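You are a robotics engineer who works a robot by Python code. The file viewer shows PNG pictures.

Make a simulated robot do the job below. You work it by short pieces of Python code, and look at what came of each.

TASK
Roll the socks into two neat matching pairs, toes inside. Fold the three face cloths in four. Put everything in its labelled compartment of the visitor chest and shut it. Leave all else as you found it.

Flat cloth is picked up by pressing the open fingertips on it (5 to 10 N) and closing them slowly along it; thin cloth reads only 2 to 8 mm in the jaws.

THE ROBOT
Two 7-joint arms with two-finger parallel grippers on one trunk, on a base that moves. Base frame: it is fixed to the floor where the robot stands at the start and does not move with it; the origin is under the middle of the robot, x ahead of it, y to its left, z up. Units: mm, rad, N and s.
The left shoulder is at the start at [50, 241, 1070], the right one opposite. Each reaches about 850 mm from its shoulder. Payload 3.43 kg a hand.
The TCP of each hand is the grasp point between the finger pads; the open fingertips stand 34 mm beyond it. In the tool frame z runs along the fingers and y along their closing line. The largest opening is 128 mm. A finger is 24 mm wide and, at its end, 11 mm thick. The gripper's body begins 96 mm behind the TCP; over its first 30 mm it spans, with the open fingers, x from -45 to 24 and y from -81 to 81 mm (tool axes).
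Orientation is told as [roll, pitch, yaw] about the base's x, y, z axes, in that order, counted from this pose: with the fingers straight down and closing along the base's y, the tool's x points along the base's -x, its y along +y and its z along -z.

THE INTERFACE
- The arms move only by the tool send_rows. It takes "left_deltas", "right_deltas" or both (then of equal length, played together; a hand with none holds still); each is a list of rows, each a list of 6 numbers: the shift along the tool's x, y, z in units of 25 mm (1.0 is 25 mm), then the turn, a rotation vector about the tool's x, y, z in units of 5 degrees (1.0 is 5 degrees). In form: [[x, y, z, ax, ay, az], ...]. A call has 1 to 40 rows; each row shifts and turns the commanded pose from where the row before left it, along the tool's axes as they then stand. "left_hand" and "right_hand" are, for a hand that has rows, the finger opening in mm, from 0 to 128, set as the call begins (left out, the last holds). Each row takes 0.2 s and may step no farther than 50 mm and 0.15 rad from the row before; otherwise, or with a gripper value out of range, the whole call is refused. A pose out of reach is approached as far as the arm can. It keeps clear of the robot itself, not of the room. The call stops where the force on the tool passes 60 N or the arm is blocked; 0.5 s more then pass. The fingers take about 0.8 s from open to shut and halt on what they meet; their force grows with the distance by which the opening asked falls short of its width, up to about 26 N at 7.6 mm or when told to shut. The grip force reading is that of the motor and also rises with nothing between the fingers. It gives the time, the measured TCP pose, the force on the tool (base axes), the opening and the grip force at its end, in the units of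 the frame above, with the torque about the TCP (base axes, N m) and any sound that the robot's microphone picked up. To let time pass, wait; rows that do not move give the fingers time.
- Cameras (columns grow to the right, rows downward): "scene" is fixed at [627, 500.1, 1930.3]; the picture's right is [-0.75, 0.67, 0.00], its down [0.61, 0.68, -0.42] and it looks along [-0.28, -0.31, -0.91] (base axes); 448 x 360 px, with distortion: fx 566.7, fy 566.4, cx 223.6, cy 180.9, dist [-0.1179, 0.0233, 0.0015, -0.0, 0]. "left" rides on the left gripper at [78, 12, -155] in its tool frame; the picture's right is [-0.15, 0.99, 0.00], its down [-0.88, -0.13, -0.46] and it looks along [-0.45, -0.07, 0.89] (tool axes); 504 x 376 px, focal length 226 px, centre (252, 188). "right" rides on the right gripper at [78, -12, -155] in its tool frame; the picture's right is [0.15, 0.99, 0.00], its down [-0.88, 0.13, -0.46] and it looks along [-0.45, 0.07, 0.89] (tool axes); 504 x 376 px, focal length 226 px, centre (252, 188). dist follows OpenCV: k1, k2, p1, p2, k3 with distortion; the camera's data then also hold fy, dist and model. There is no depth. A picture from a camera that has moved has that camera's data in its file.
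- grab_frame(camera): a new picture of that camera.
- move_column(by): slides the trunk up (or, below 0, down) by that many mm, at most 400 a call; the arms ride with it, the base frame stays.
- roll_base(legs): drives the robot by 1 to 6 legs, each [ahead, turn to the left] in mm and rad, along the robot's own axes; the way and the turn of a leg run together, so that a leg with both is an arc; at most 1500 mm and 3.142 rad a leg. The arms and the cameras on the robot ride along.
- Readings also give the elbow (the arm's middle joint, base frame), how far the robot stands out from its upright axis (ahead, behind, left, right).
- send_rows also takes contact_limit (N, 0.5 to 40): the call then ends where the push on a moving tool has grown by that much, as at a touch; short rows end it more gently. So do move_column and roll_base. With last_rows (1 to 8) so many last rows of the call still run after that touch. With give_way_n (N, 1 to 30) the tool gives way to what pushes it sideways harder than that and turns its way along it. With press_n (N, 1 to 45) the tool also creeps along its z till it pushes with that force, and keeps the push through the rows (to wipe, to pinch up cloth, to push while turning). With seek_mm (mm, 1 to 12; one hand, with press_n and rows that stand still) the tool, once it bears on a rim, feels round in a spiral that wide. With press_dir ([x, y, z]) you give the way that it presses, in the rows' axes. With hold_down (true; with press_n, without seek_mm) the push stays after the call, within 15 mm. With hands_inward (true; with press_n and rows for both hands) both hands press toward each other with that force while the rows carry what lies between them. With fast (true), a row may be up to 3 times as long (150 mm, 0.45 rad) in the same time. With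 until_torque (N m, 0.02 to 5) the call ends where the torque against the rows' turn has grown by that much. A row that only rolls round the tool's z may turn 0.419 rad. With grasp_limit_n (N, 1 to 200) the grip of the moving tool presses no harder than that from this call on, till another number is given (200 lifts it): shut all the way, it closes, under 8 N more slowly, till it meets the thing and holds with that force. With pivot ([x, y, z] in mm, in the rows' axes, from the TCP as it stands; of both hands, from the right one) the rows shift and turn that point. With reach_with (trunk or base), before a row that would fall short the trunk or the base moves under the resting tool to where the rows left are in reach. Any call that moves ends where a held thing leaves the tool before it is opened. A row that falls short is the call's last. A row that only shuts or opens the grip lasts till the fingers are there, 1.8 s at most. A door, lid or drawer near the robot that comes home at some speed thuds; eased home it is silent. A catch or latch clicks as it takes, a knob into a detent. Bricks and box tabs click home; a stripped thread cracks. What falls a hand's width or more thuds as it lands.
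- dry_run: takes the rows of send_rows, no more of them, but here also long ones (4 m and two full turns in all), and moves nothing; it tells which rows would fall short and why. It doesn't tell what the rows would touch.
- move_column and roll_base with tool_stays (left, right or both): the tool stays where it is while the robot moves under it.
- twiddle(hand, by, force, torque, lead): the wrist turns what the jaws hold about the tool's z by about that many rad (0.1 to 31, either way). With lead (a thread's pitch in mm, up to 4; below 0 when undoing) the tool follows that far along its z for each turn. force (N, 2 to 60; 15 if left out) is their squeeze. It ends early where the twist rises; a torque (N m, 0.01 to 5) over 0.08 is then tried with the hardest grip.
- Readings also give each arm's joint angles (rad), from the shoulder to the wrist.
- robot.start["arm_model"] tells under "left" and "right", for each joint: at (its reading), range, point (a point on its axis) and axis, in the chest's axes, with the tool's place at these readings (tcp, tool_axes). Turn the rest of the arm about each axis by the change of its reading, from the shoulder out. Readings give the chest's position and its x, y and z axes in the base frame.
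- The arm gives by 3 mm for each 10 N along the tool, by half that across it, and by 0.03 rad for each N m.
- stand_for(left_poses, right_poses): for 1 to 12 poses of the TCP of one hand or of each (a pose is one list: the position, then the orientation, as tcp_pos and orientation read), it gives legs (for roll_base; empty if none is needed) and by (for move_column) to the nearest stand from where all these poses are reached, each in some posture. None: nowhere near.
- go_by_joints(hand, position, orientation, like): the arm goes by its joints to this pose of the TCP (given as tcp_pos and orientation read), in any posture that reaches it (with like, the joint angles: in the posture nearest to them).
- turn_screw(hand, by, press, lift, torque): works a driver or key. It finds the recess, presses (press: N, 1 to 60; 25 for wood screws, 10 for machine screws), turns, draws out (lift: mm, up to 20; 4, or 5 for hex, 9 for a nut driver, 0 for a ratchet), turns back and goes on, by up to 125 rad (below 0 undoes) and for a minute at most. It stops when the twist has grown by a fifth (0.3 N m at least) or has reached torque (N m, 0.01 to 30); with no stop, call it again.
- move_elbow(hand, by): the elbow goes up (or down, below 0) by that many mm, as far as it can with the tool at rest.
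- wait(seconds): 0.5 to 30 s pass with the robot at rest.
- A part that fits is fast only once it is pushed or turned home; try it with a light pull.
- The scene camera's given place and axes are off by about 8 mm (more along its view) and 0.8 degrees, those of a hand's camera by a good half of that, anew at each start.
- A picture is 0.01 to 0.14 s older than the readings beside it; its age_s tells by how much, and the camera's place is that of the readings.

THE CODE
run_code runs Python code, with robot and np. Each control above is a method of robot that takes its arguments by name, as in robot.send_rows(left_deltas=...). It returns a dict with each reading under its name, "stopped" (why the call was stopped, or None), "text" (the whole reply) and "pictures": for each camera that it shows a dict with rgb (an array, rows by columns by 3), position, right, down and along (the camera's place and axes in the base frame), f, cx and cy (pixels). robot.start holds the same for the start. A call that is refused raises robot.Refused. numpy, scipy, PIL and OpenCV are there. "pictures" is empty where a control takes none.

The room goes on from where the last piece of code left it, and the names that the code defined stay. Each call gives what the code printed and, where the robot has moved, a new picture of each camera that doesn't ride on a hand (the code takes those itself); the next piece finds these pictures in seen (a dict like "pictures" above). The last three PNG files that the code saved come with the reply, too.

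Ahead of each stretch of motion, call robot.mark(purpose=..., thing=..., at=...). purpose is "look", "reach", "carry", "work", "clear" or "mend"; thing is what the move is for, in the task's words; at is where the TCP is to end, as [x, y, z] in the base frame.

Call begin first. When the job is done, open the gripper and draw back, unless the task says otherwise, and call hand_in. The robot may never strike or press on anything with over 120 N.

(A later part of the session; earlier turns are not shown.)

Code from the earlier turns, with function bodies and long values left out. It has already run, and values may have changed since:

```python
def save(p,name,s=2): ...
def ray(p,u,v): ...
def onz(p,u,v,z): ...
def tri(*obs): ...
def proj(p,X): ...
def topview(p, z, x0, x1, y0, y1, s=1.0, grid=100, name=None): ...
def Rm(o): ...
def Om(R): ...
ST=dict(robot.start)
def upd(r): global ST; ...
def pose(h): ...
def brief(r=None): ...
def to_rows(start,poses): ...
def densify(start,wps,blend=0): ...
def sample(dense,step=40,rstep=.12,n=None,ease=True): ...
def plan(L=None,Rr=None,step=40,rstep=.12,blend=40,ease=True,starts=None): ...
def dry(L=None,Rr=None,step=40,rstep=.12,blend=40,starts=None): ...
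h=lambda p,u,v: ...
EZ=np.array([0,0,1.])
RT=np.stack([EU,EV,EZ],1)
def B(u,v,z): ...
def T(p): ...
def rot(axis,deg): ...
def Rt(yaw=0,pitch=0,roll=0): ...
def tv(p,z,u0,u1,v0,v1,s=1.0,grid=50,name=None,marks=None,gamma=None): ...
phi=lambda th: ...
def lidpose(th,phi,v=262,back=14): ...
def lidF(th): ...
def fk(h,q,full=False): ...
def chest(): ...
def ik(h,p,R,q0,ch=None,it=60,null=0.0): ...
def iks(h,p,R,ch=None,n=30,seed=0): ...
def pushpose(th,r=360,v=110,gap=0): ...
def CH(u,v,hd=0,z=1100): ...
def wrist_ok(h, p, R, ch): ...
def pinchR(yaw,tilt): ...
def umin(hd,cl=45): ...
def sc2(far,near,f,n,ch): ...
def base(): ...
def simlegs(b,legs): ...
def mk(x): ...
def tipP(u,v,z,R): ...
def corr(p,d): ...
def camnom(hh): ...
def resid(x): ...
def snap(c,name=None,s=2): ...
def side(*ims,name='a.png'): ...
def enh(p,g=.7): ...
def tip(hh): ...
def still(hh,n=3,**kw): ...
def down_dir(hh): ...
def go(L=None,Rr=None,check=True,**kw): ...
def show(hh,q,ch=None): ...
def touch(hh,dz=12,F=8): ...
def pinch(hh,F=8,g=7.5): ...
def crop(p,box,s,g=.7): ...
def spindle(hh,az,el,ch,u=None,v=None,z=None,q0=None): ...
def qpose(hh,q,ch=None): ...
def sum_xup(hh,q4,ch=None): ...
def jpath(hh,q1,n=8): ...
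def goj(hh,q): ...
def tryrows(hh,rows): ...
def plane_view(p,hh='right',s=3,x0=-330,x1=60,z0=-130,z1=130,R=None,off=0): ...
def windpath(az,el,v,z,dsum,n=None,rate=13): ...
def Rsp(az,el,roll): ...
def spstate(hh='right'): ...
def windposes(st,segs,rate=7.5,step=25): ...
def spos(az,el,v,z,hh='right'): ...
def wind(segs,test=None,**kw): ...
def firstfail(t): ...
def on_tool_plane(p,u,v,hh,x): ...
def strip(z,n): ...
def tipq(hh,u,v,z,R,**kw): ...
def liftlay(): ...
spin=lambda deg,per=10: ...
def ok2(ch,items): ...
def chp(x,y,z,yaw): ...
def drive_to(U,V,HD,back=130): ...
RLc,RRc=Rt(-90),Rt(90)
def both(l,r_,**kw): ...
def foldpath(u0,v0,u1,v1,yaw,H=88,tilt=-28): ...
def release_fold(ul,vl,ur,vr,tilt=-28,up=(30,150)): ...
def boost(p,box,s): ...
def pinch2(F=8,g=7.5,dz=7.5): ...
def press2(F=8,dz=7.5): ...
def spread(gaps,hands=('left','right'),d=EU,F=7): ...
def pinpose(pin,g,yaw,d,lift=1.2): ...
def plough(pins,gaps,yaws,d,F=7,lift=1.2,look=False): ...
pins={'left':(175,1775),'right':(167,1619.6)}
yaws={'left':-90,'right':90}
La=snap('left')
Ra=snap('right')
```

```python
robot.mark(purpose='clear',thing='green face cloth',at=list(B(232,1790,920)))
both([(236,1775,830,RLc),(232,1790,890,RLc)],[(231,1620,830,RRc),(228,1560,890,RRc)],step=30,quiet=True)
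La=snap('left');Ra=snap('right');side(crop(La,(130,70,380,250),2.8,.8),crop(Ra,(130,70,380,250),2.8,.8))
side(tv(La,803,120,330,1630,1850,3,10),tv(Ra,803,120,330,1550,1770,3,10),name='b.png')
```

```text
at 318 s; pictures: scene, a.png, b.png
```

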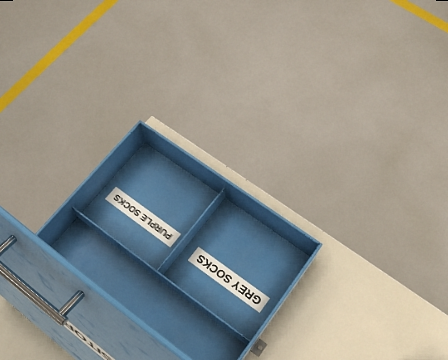

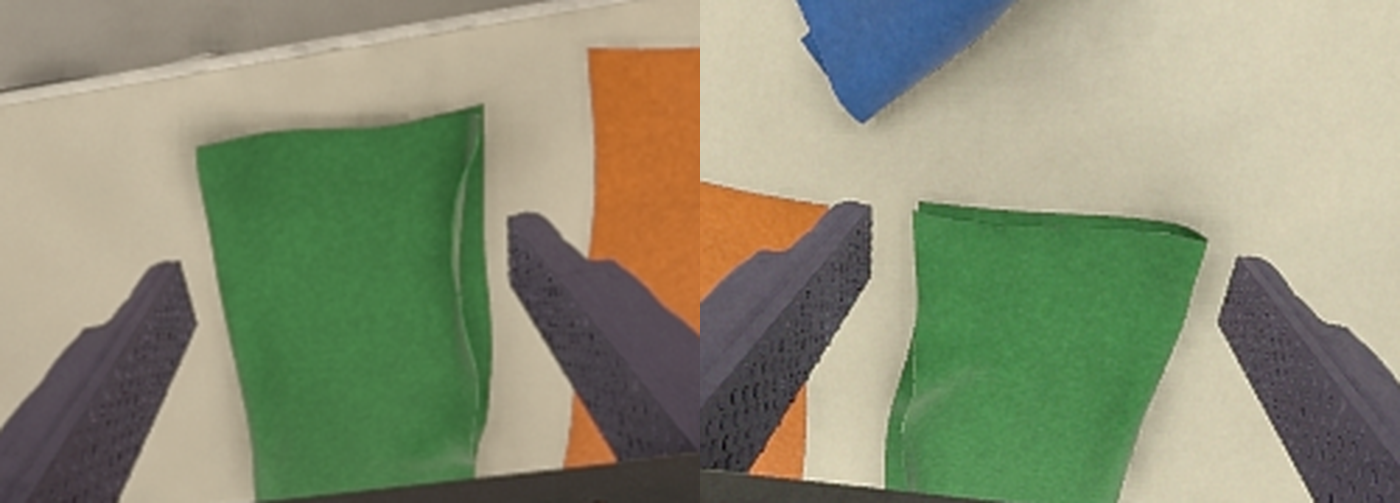

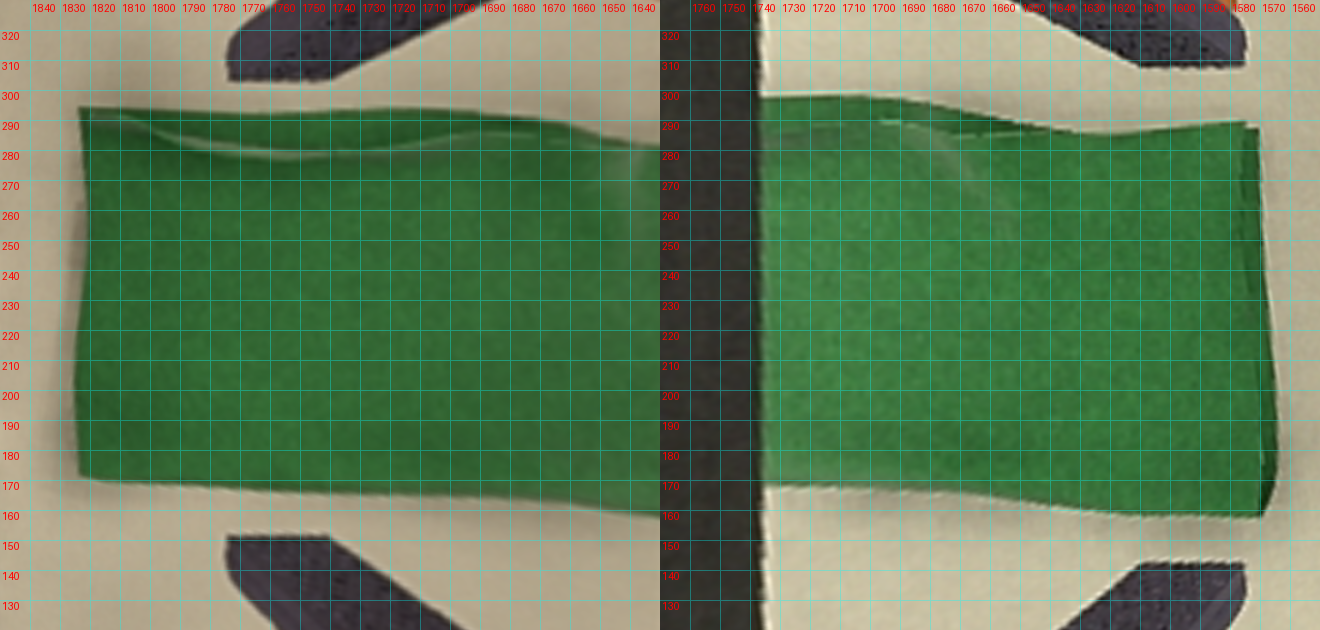

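```python
robot.mark(purpose='reach',thing='green face cloth',at=list(B(228,1697,836)))
go(L=[tipP(200,1900,960,Rt(-90,0,-25))],Rr=[tipP(228,1640,880,Rt(30)),tipP(228,1697,850,Rt(0))],right_hand=52,left_hand=100,step=35,rstep=.14)
Ra=snap('right');La=snap('left')
side(tv(Ra,803,130,320,1550,1850,3,10,marks=[(228,1697)]),tv(La,803,130,320,1650,1850,3,10))
```

```text
t 321.4 stopped None
  left [103.6, 1806.4, 990.2] [0.0, -0.442, -1.374] F [0.8, -0.4, 0.4] gap 99.3 g 0.0
  right [173.9, 1598.4, 884.5] [-0.005, 0.0, 0.204] F [-0.8, -0.2, -0.5] gap 52.2 g 0.0
   left joints allow a turn about the tool's z of: [1.92, -4.014] | right joints allow a turn about the tool's z of: [1.745, -4.363]
at 321 s; pictures: scene, a.png
```

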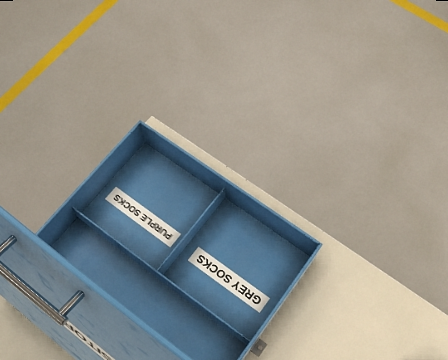

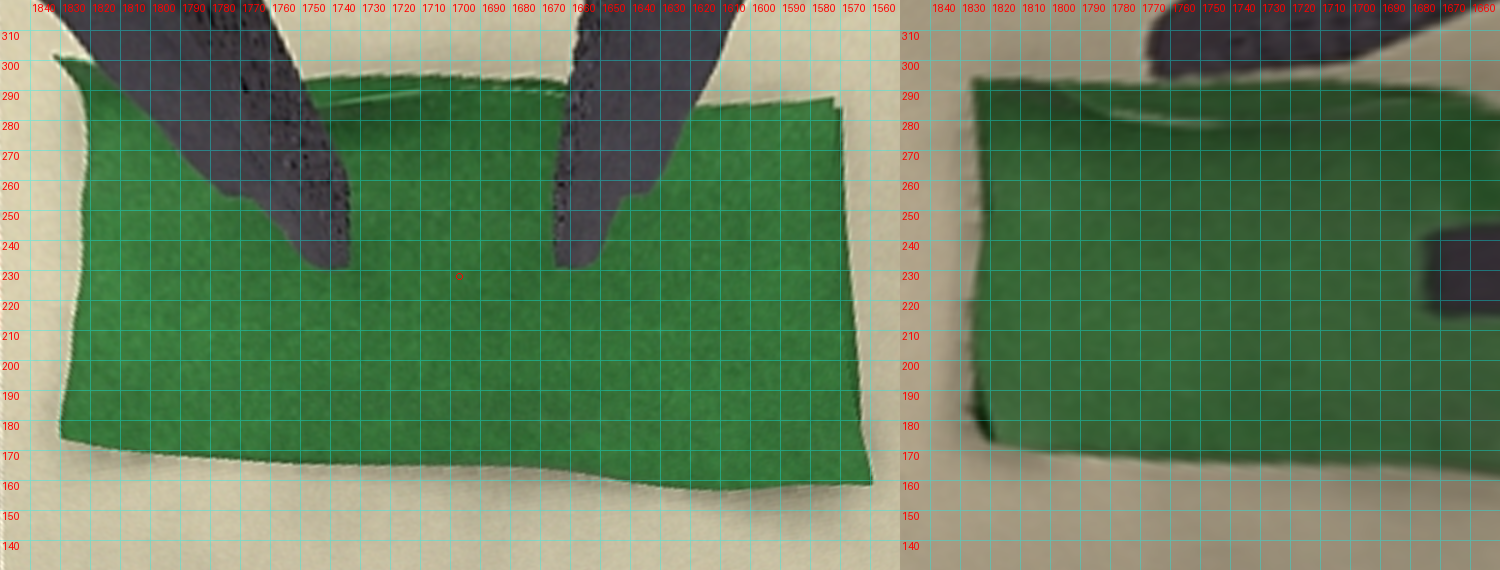

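```python
Rg_=Rt(-2)
tipq('right',228,1696.5,809,Rg_,step=25,quiet=True)
touch('right',F=9);pinch('right',F=9)
Ra=snap('right')
robot.mark(purpose='work',thing='green face cloth',at=list(B(228,1696,975)))
tipq('right',228,1696.5,940,Rg_,step=22)
Rb=snap('right');La=snap('left')
side(crop(Ra,(100,50,420,240),2.2,.8),crop(Rb,(100,50,420,240),2.2,.8));save(La,'b.png')
```

```text
touch right [ 227.73 1696.98  802.2 ] [-1.0, -0.8, 8.8]
pinch right [ 228.82 1697.42  802.2 ] [0.1, -2.2, 10.0] gap 4.2 7.2 None
t 330.7 stopped None
  left [103.8, 1806.2, 990.2] [0.0, -0.44, -1.372] F [0.8, 0.1, 1.2] gap 99.3 g 0.1
  right [174.2, 1596.8, 969.5] [0.0, 0.003, 0.166] F [0.1, -0.5, -0.8] gap 3.6 g 5.6
   right joints allow a turn about the tool's z of: [1.571, -4.363]
at 331 s; pictures: scene, a.png, b.png
```

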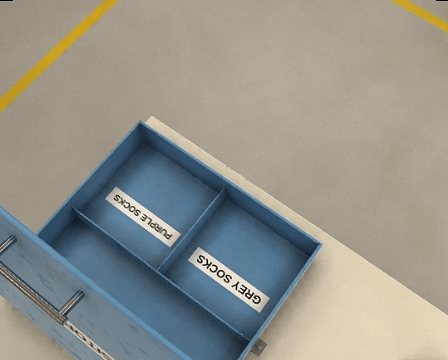

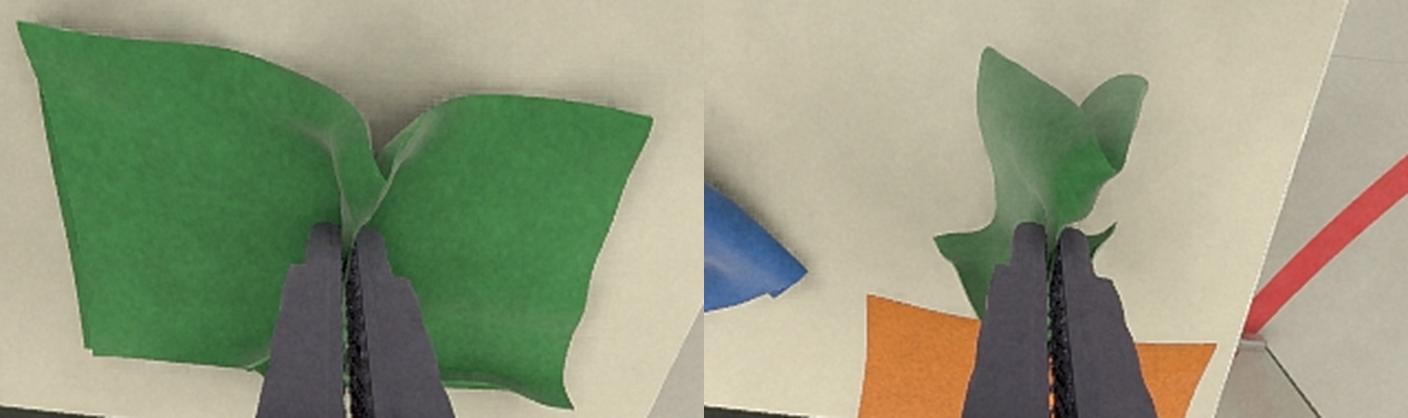

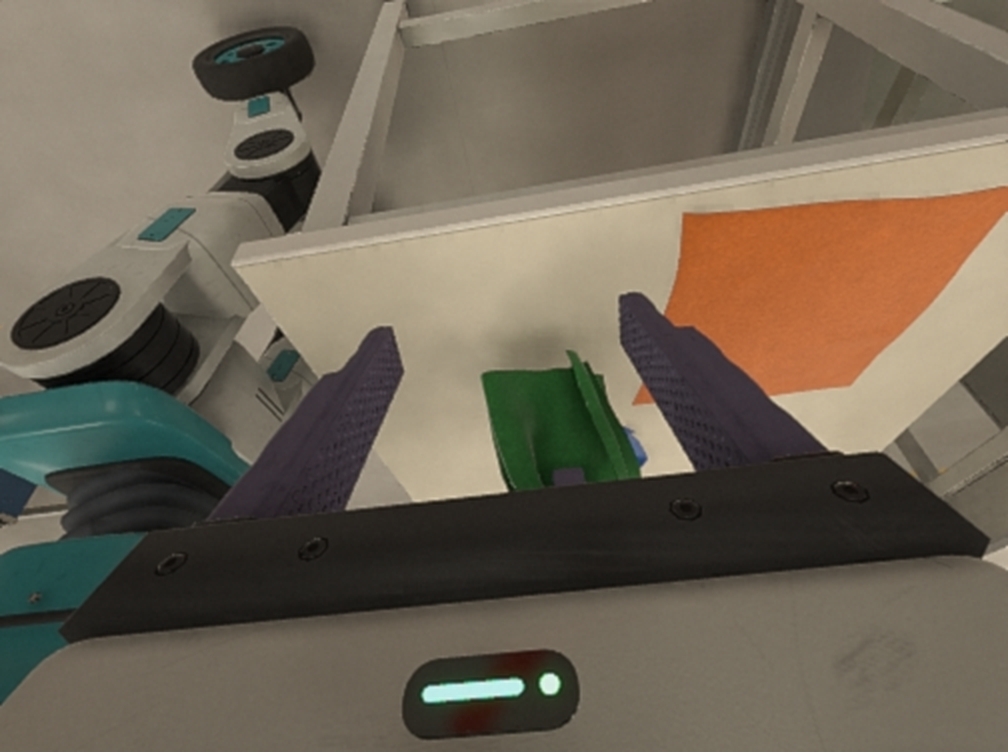

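```python
side(crop(La,(225,160,335,255),6.5,.55),crop(Rb,(190,60,310,210),4.6,.7))
for o in [((La,573/2,351/2),(Rb,100+(1115-704)/2.2,50+223/2.2)),((La,482/2,374/2),(Rb,100+(1146-704)/2.2,50+78/2.2))]:
    x,e=tri(*o);print(T(x),e)
print(tip('right'))
```

```text
[ 244.82 1738.94  837.18] [2.8, 2.8]
[ 163.23 1738.81  850.5 ] [1.1, 1.1]
[ 227.7  1695.63  935.5 ]
at 331 s; pictures: a.png
```

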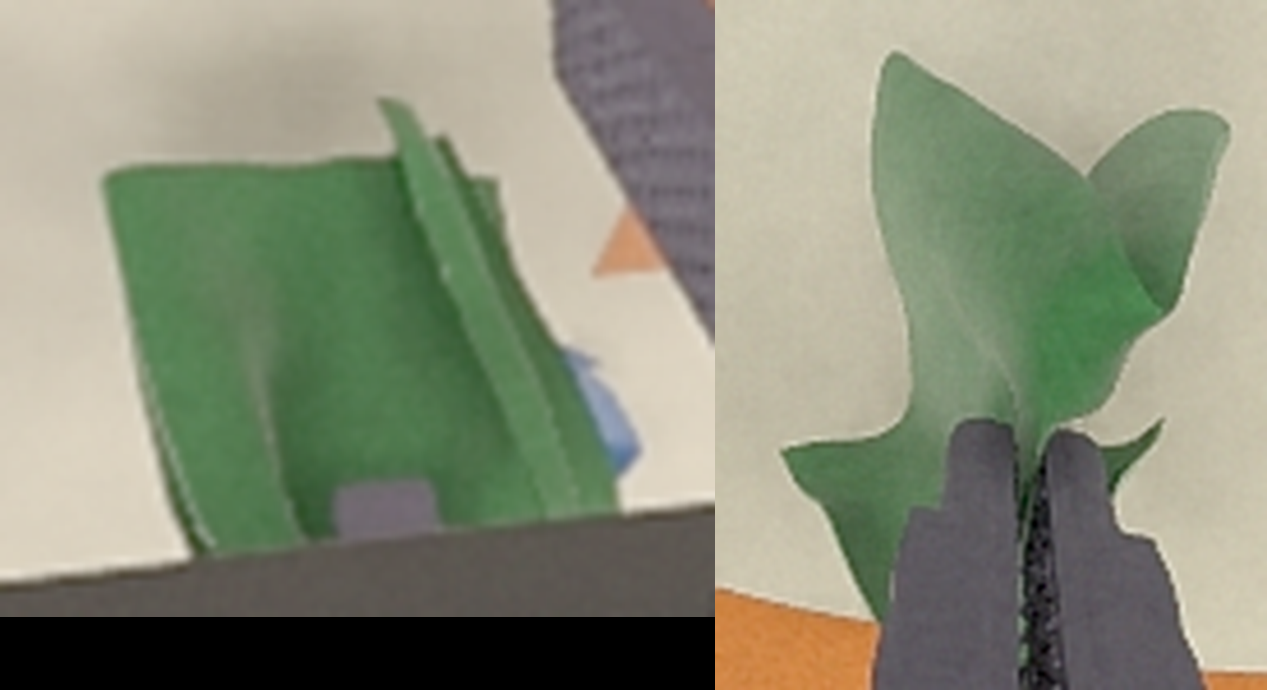

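```python
side(tv(Ra,804,130,320,1560,1840,4,10,marks=[(228.8,1697.4)]))
```

```text
at 331 s; pictures: a.png
```

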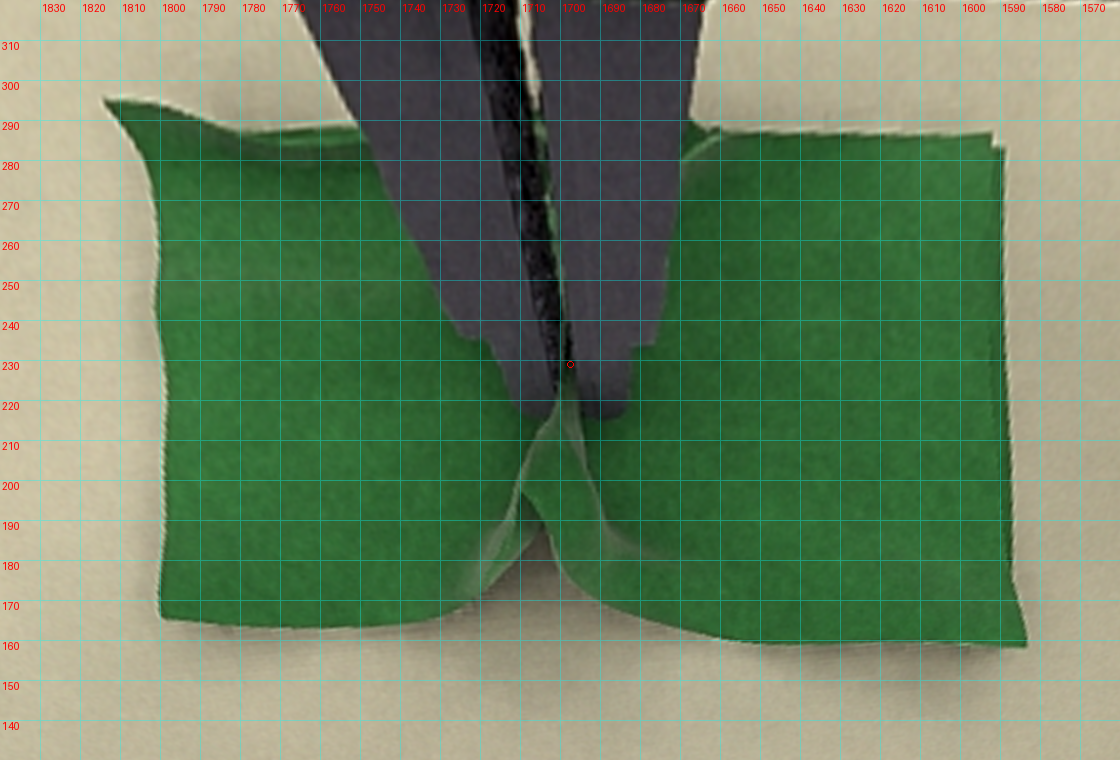

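```python
robot.mark(purpose='carry',thing='green face cloth',at=list(B(130,1200,840)))
go(Rr=[tipP(140,1540,930,Rt(0)),tipP(130,1440,895,Rt(0,0,10)),tipP(130,1300,840,Rt(0,0,25)),tipP(130,1205,813,Rt(0,0,32))],step=25)
Rb=snap('right');side(crop(Rb,(150,40,480,260),2.6,.8),tv(Rb,806,40,220,1170,1380,3,10))
```

```text
t 336.2 stopped None
  left [103.8, 1806.3, 990.2] [0.0, -0.44, -1.372] F [0.9, 0.6, 1.3] gap 99.3 g 0.0
  right [181.2, 1079.6, 843.1] [0.552, -0.002, 0.204] F [-1.8, 0.3, 0.9] gap 3.6 g 5.5
   right joints allow a turn about the tool's z of: [3.142, -2.793]
at 336 s; pictures: scene, a.png
```

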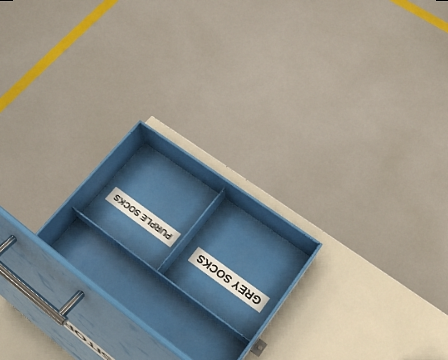

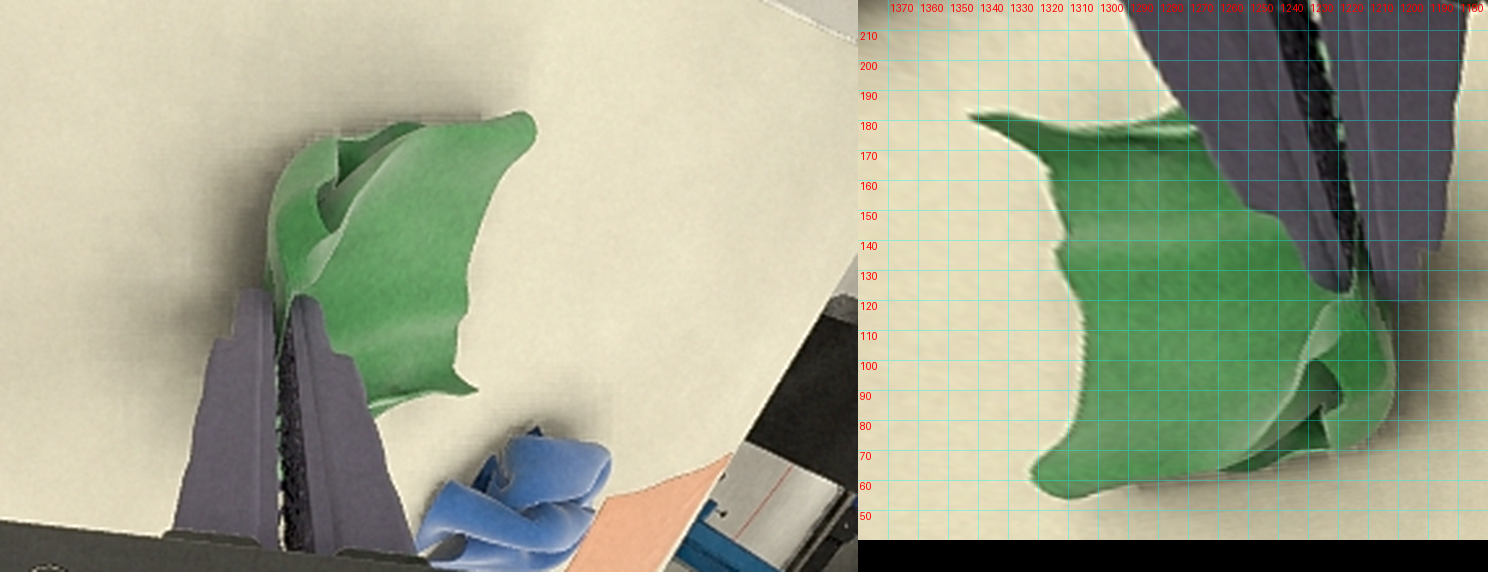

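```python
robot.mark(purpose='clear',thing='green face cloth',at=list(B(150,1260,960)))
r=still('right',1,right_hand=20,grasp_limit_n=200)
go(Rr=[tipP(130,1178,840,Rt(0,0,32)),tipP(140,1190,890,Rt(0,0,20)),tipP(165,1262,915,Rt(0))],step=25,right_hand=24)
r=still('right',1,right_hand=110)
Rb=snap('right');side(crop(Rb,(130,30,400,240),3,.8),tv(Rb,806,40,220,1160,1370,3.4,10))
```

```text
t 339.2 stopped None
  left [103.8, 1806.2, 990.2] [0.0, -0.44, -1.374] F [0.8, 0.9, 1.2] gap 99.3 g 0.1
  right [200.1, 1158.7, 948.5] [0.002, 0.003, 0.202] F [-0.8, 0.0, 1.7] gap 23.7 g 0.0
   right joints allow a turn about the tool's z of: [2.094, -3.665]
at 340 s; pictures: scene, a.png
```

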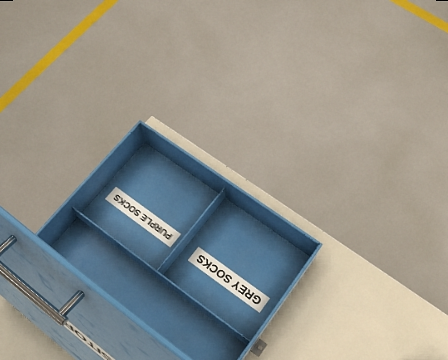

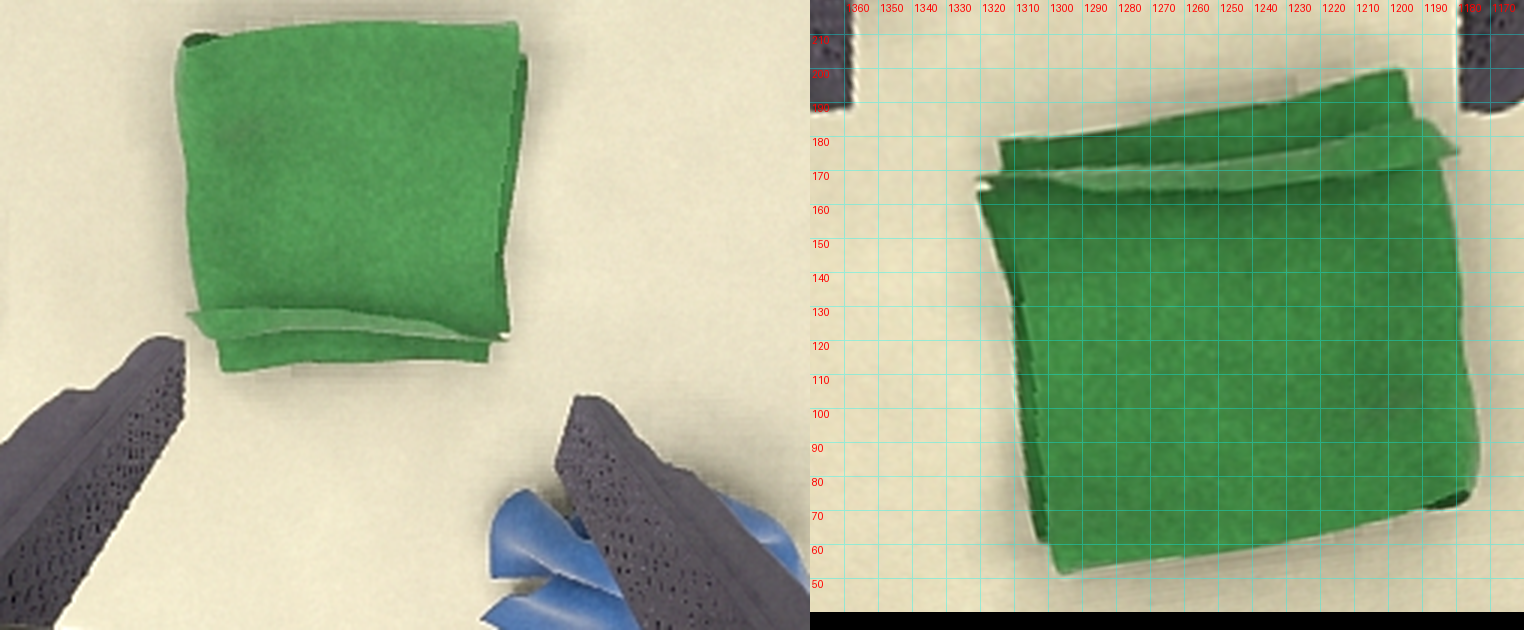

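```python
robot.mark(purpose='work',thing='green face cloth',at=list(B(181,1255,838)))
Rh_=Rt(7)
go(Rr=[tipP(146,1251,850,Rh_),tipP(147,1251,814,Rh_),tipP(180,1255,811,Rh_)],step=18,blend=10,right_hand=50,quiet=True)
touch('right',F=7)
Ra=snap('right')
robot.mark(purpose='clear',thing='green face cloth',at=list(B(200,1300,960)))
go(Rr=[tipP(182,1255,840,Rh_),tipP(215,1290,925,Rt(0))],step=30,quiet=True,right_hand=50)
Rb=snap('right');side(crop(Ra,(130,30,400,240),2.6,.8),crop(Rb,(100,0,420,240),2.4,.8))
```

```text
touch right [ 180.51 1255.42  804.9 ] [-1.7, 0.0, 4.7]
at 346 s; pictures: scene, a.png
```

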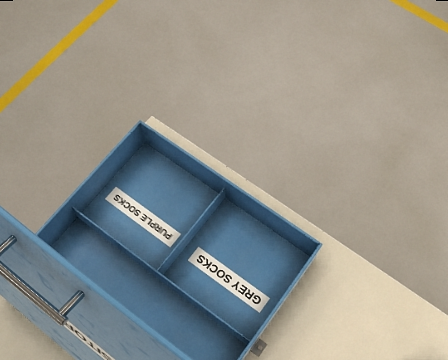

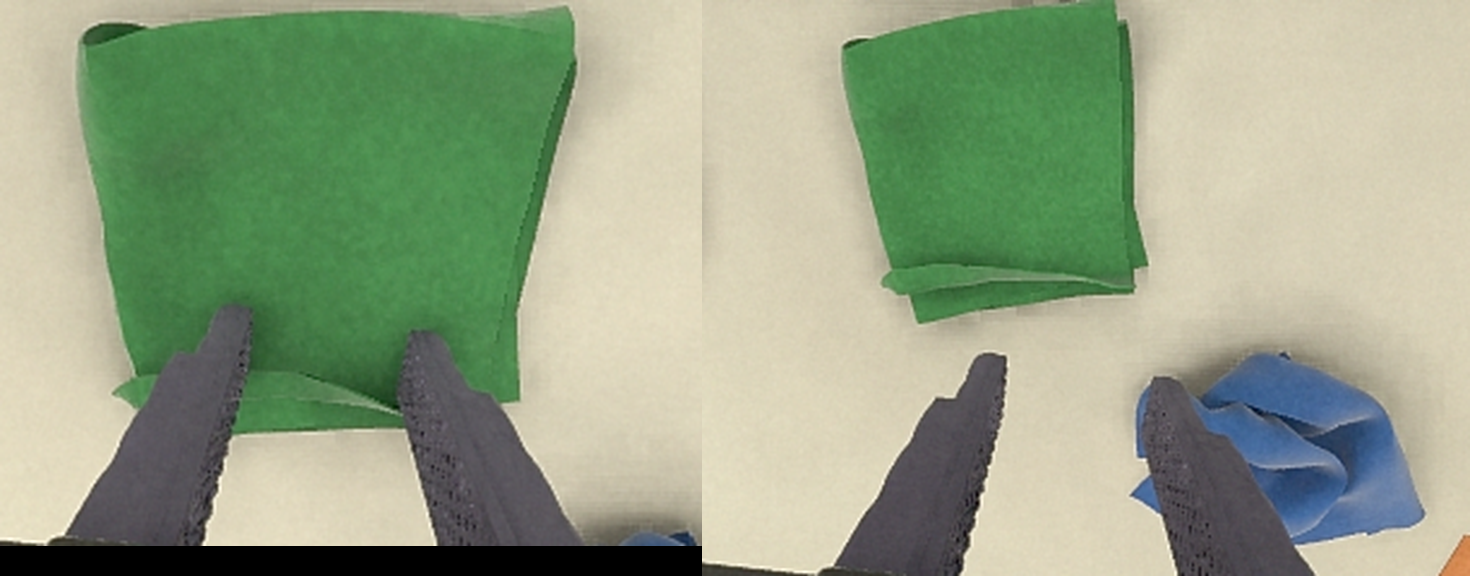

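```python
side(tv(Rb,806,60,240,1160,1370,3.4,10),tv(enh(Rb),815,200,380,1310,1560,3.4,10))
crop(Rb,(270,130,420,240),8,.7).save('b.png')
```

```text
at 346 s; pictures: a.png, b.png
```

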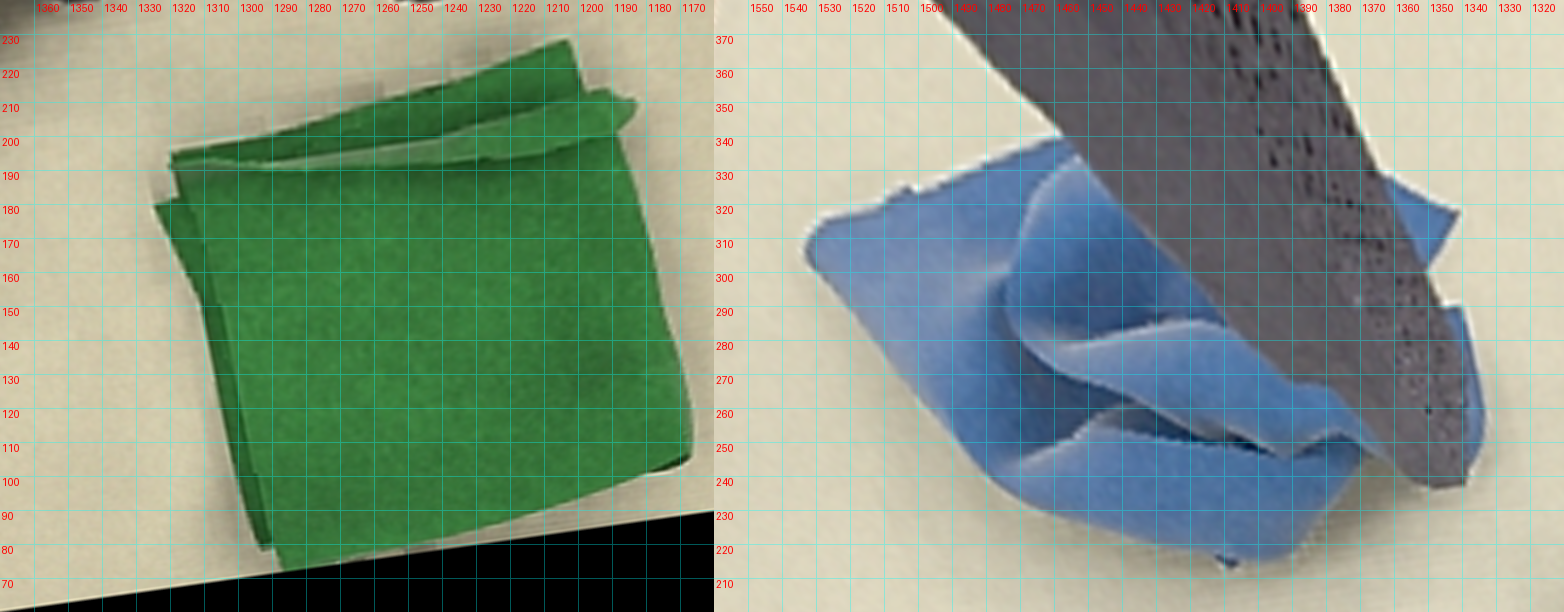

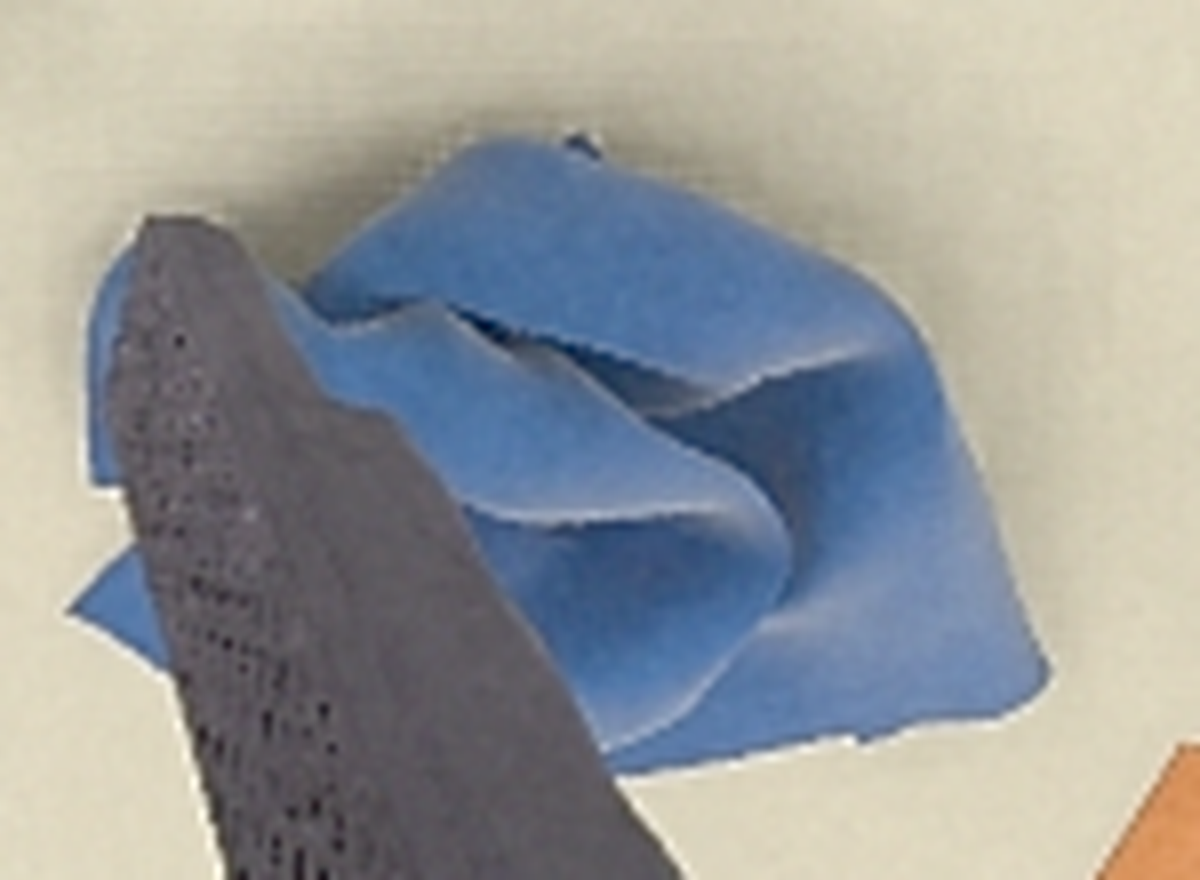

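```python
robot.mark(purpose='reach',thing='blue face cloth',at=list(B(316,1380,840)))
go(L=[tipP(215,1660,930,Rt(-90,0,-22))],Rr=[tipP(318,1385,885,Rt(0))],right_hand=110,left_hand=110,step=40)
Rb=snap('right');La=snap('left')
side(crop(Rb,(170,50,400,220),3.3,.75),crop(La,(150,130,400,260),3,.6));tv(enh(Rb),812,200,380,1310,1560,5,10,'b.png')
```

```text
t 348.1 stopped None
  left [166.4, 1571.4, 961.6] [0.002, -0.382, -1.368] F [-0.8, 0.5, 0.5] gap 110.4 g 0.1
  right [325.6, 1310.7, 918.5] [-0.002, 0.007, 0.204] F [0.2, 0.4, 1.6] gap 110.4 g 0.0
   left joints allow a turn about the tool's z of: [2.618, -3.84] | right joints allow a turn about the tool's z of: [2.269, -3.665]
at 348 s; pictures: scene, a.png, b.png
```

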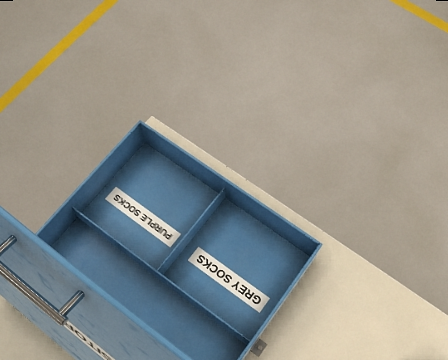

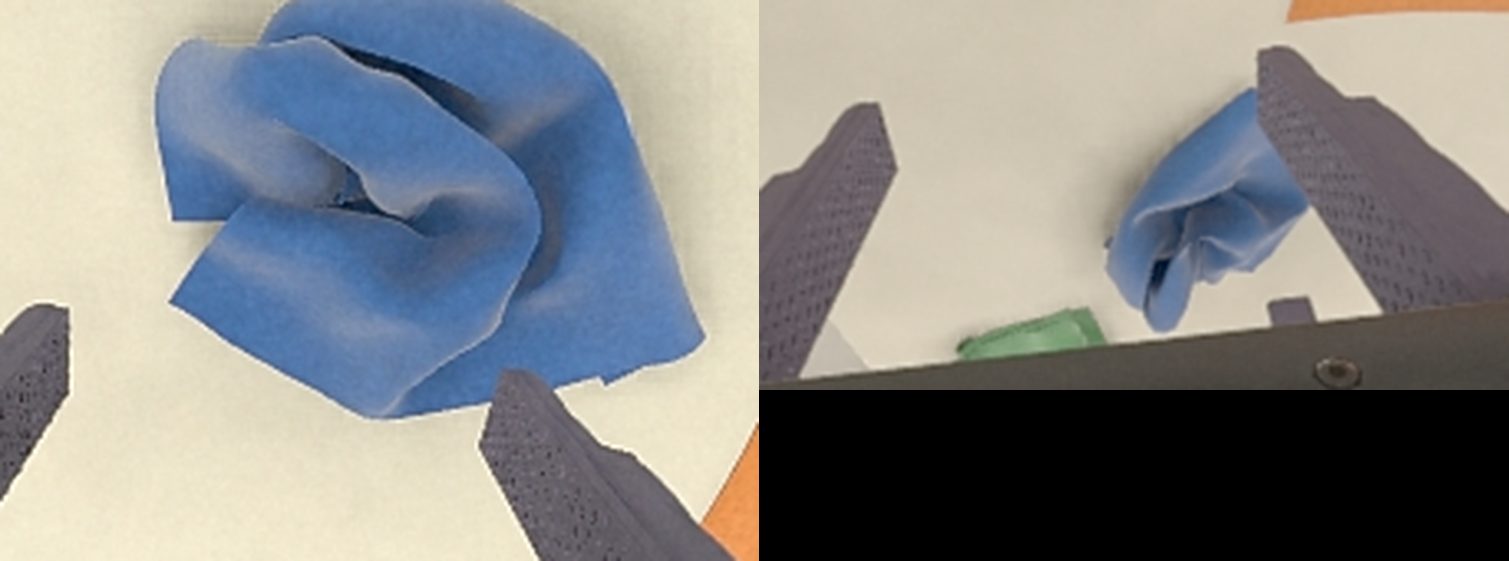

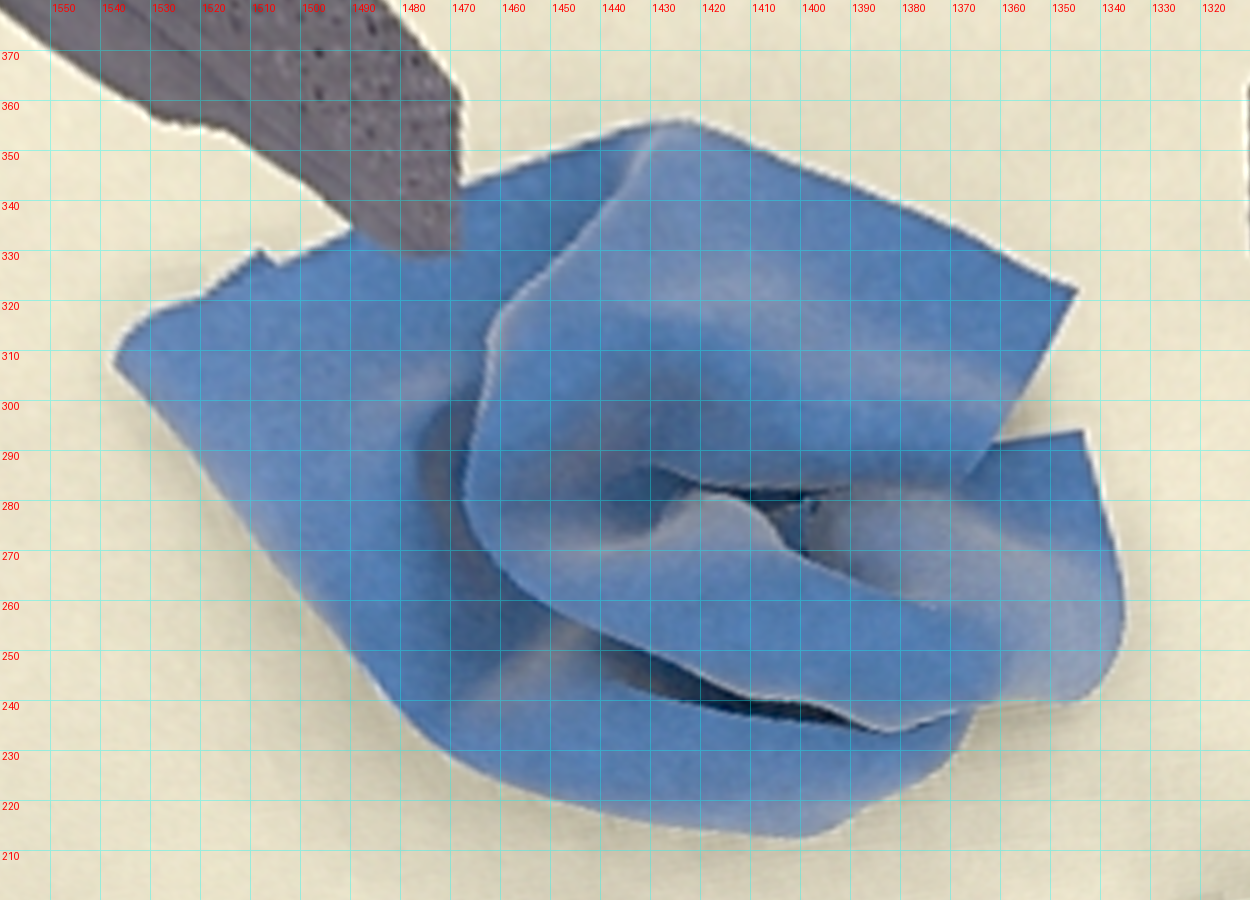

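```python
Rprev=Rb
r=upd(robot.roll_base(legs=[[0,float(np.radians(-20))]],tool_stays='right'));print(r['stopped'],base(),tip('left'),tip('right'))
Rc1=Rt(-22)
go(Rr=[tipP(317,1387,850,Rc1)],right_hand=47,step=25,quiet=True)
Rb=snap('right');La=snap('left')
side(tv(enh(Rb),804,240,380,1320,1470,5,10,marks=[(317,1387)]),crop(La,(200,100,460,260),2.8,.6))
```

```text
None [-194.12 1607.06  -19.96] [ 208.05 1518.02  930.15] [ 319.3  1387.66  884.5 ]
at 353 s; pictures: scene, a.png
```

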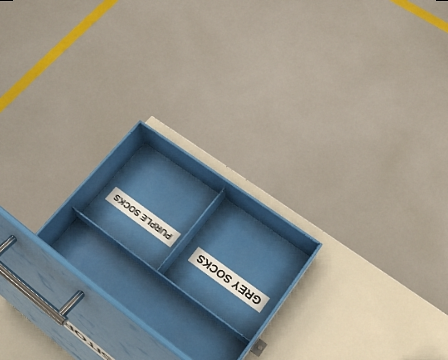

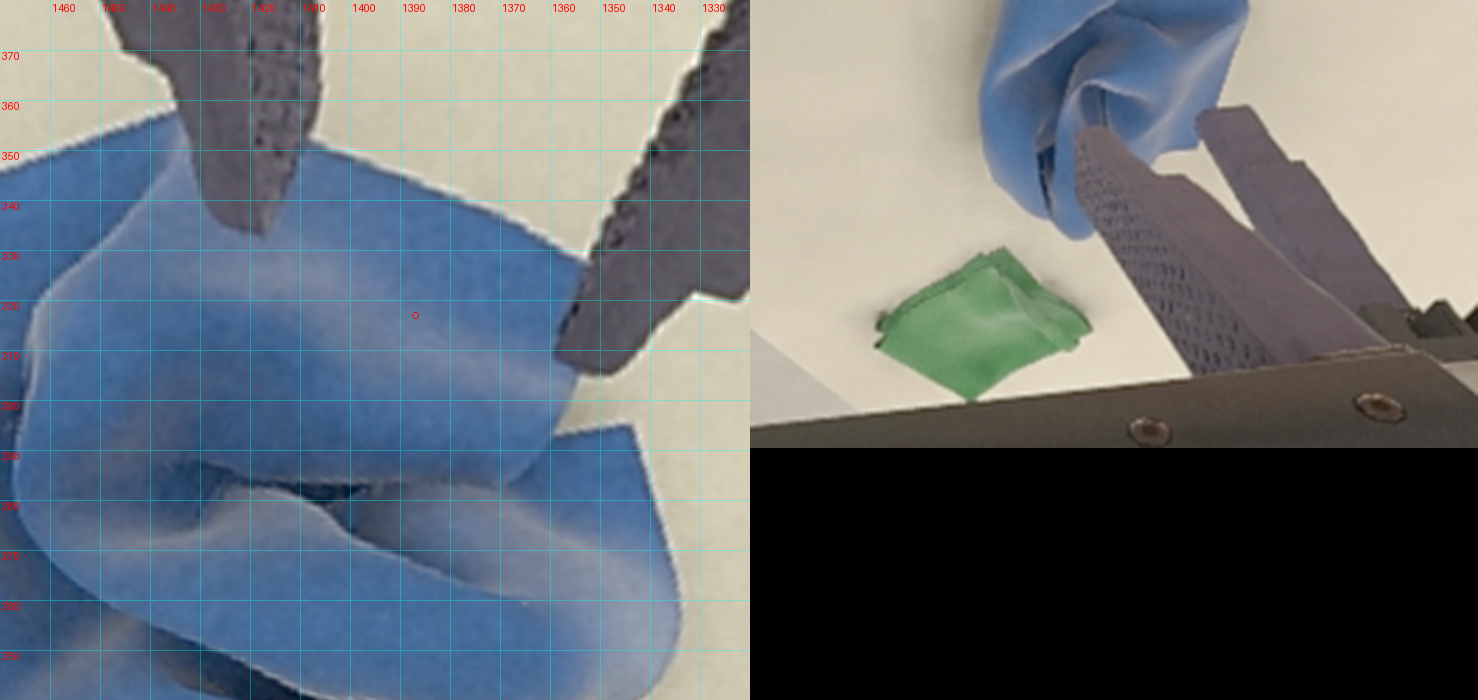

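```python
print(base(),chest(),tip('left'),tip('right'))
```

```text
[-194.12 1607.06  -19.96] (array([-224.1, 1425.3, 1209.2]), array([[ 0.99,  0.15,  0.  ],
       [-0.15,  0.99,  0.  ],
       [ 0.  ,  0.  ,  1.  ]])) [ 208.13 1517.9   930.25] [ 317.3  1386.84  850.  ]
at 353 s; pictures: none, as the robot has not moved
```

```python
pl=snap('left');pr=snap('right')
side(crop(pl,(0,0,504,376),1.8),crop(pr,(0,0,504,376),1.8),name='a.png')
side(tv(pl,808,0,700,1100,1870,1.1,50),tv(pr,808,150,450,1250,1600,2.5,50),name='b.png')
```

```text
at 353 s; pictures: a.png, b.png
```

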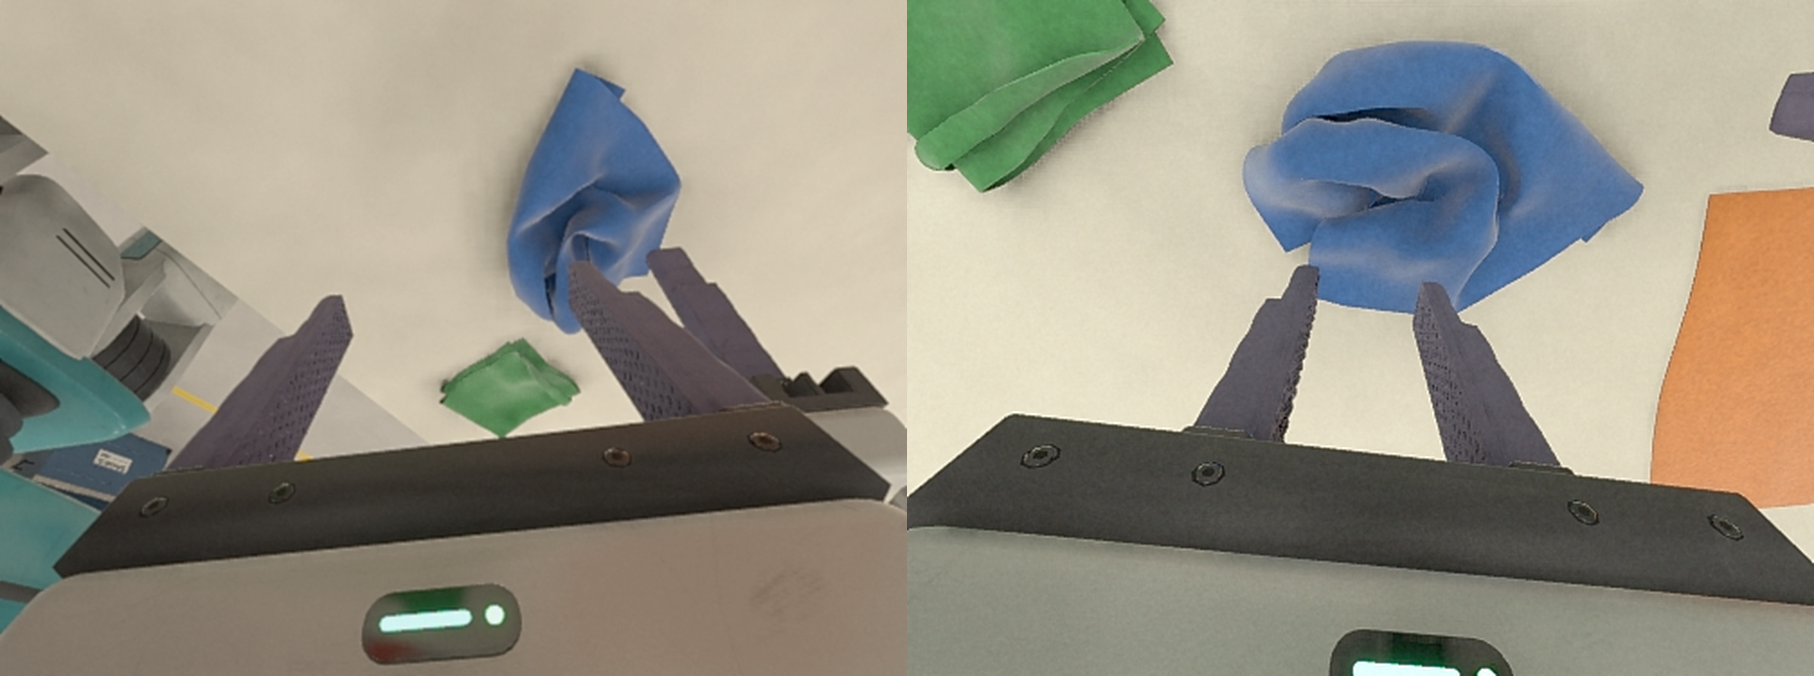

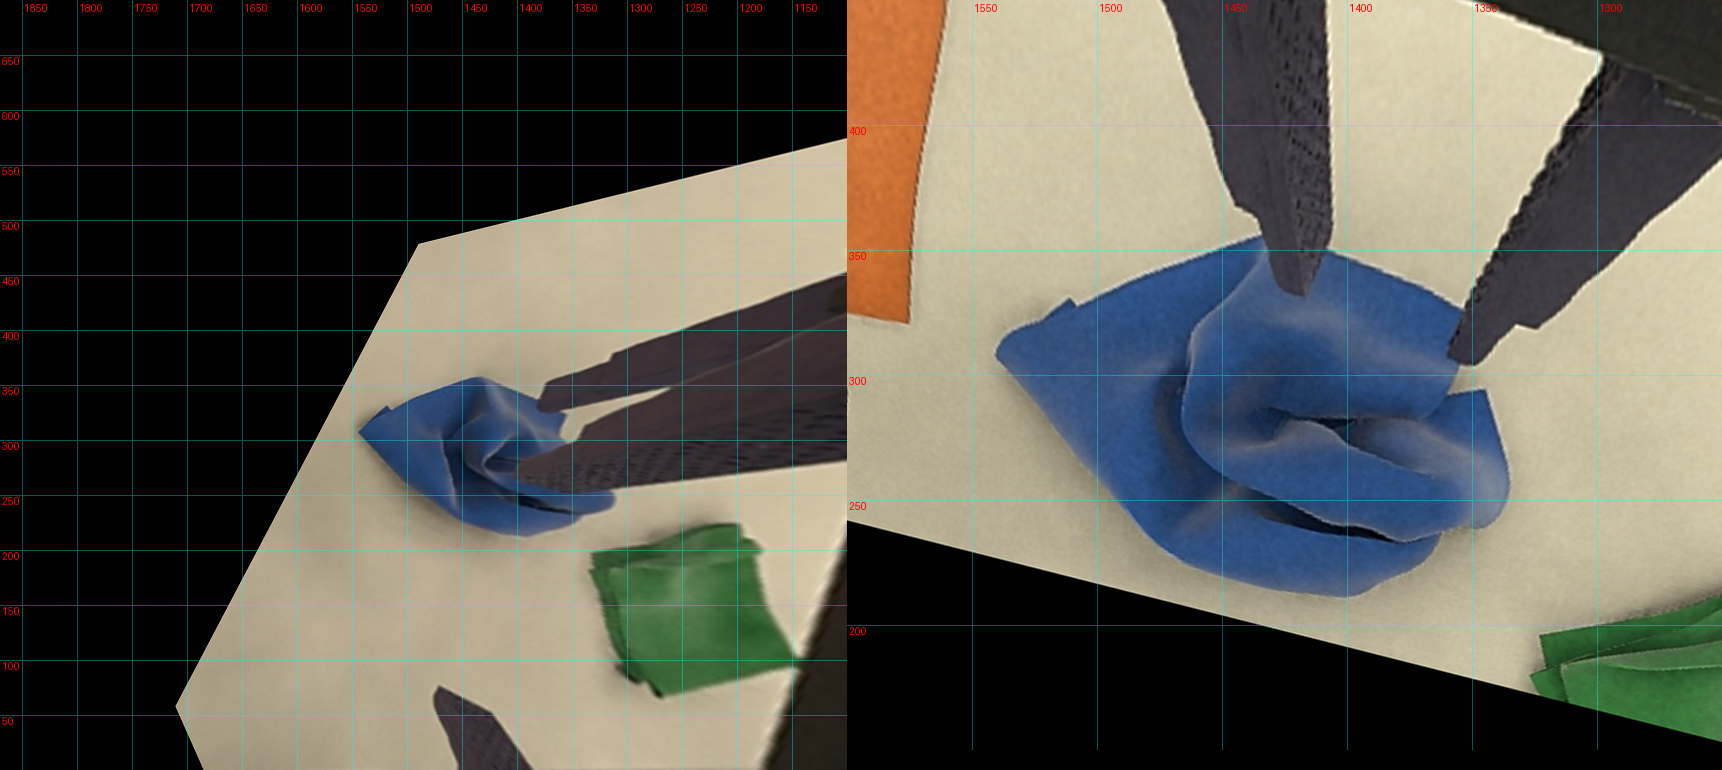

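```python
robot.mark(purpose='reach',thing='blue face cloth',at=[float(x) for x in tipP(319,1387,802,Rc1)[0]])
tipq('right',319,1387,812,Rc1,quiet=True)
touch('right')
pinch('right')
pl=snap('left');pr=snap('right')
side(crop(pl,(0,0,504,376),1.8),crop(pr,(0,0,504,376),1.8),name='a.png')
```

```text
touch right [ 318.65 1386.87  801.9 ] [-1.9, -0.8, 7.8]
pinch right [ 319.25 1386.88  801.9 ] [0.0, 0.5, 6.6] gap 11.1 9.2 None
at 359 s; pictures: scene, a.png
```

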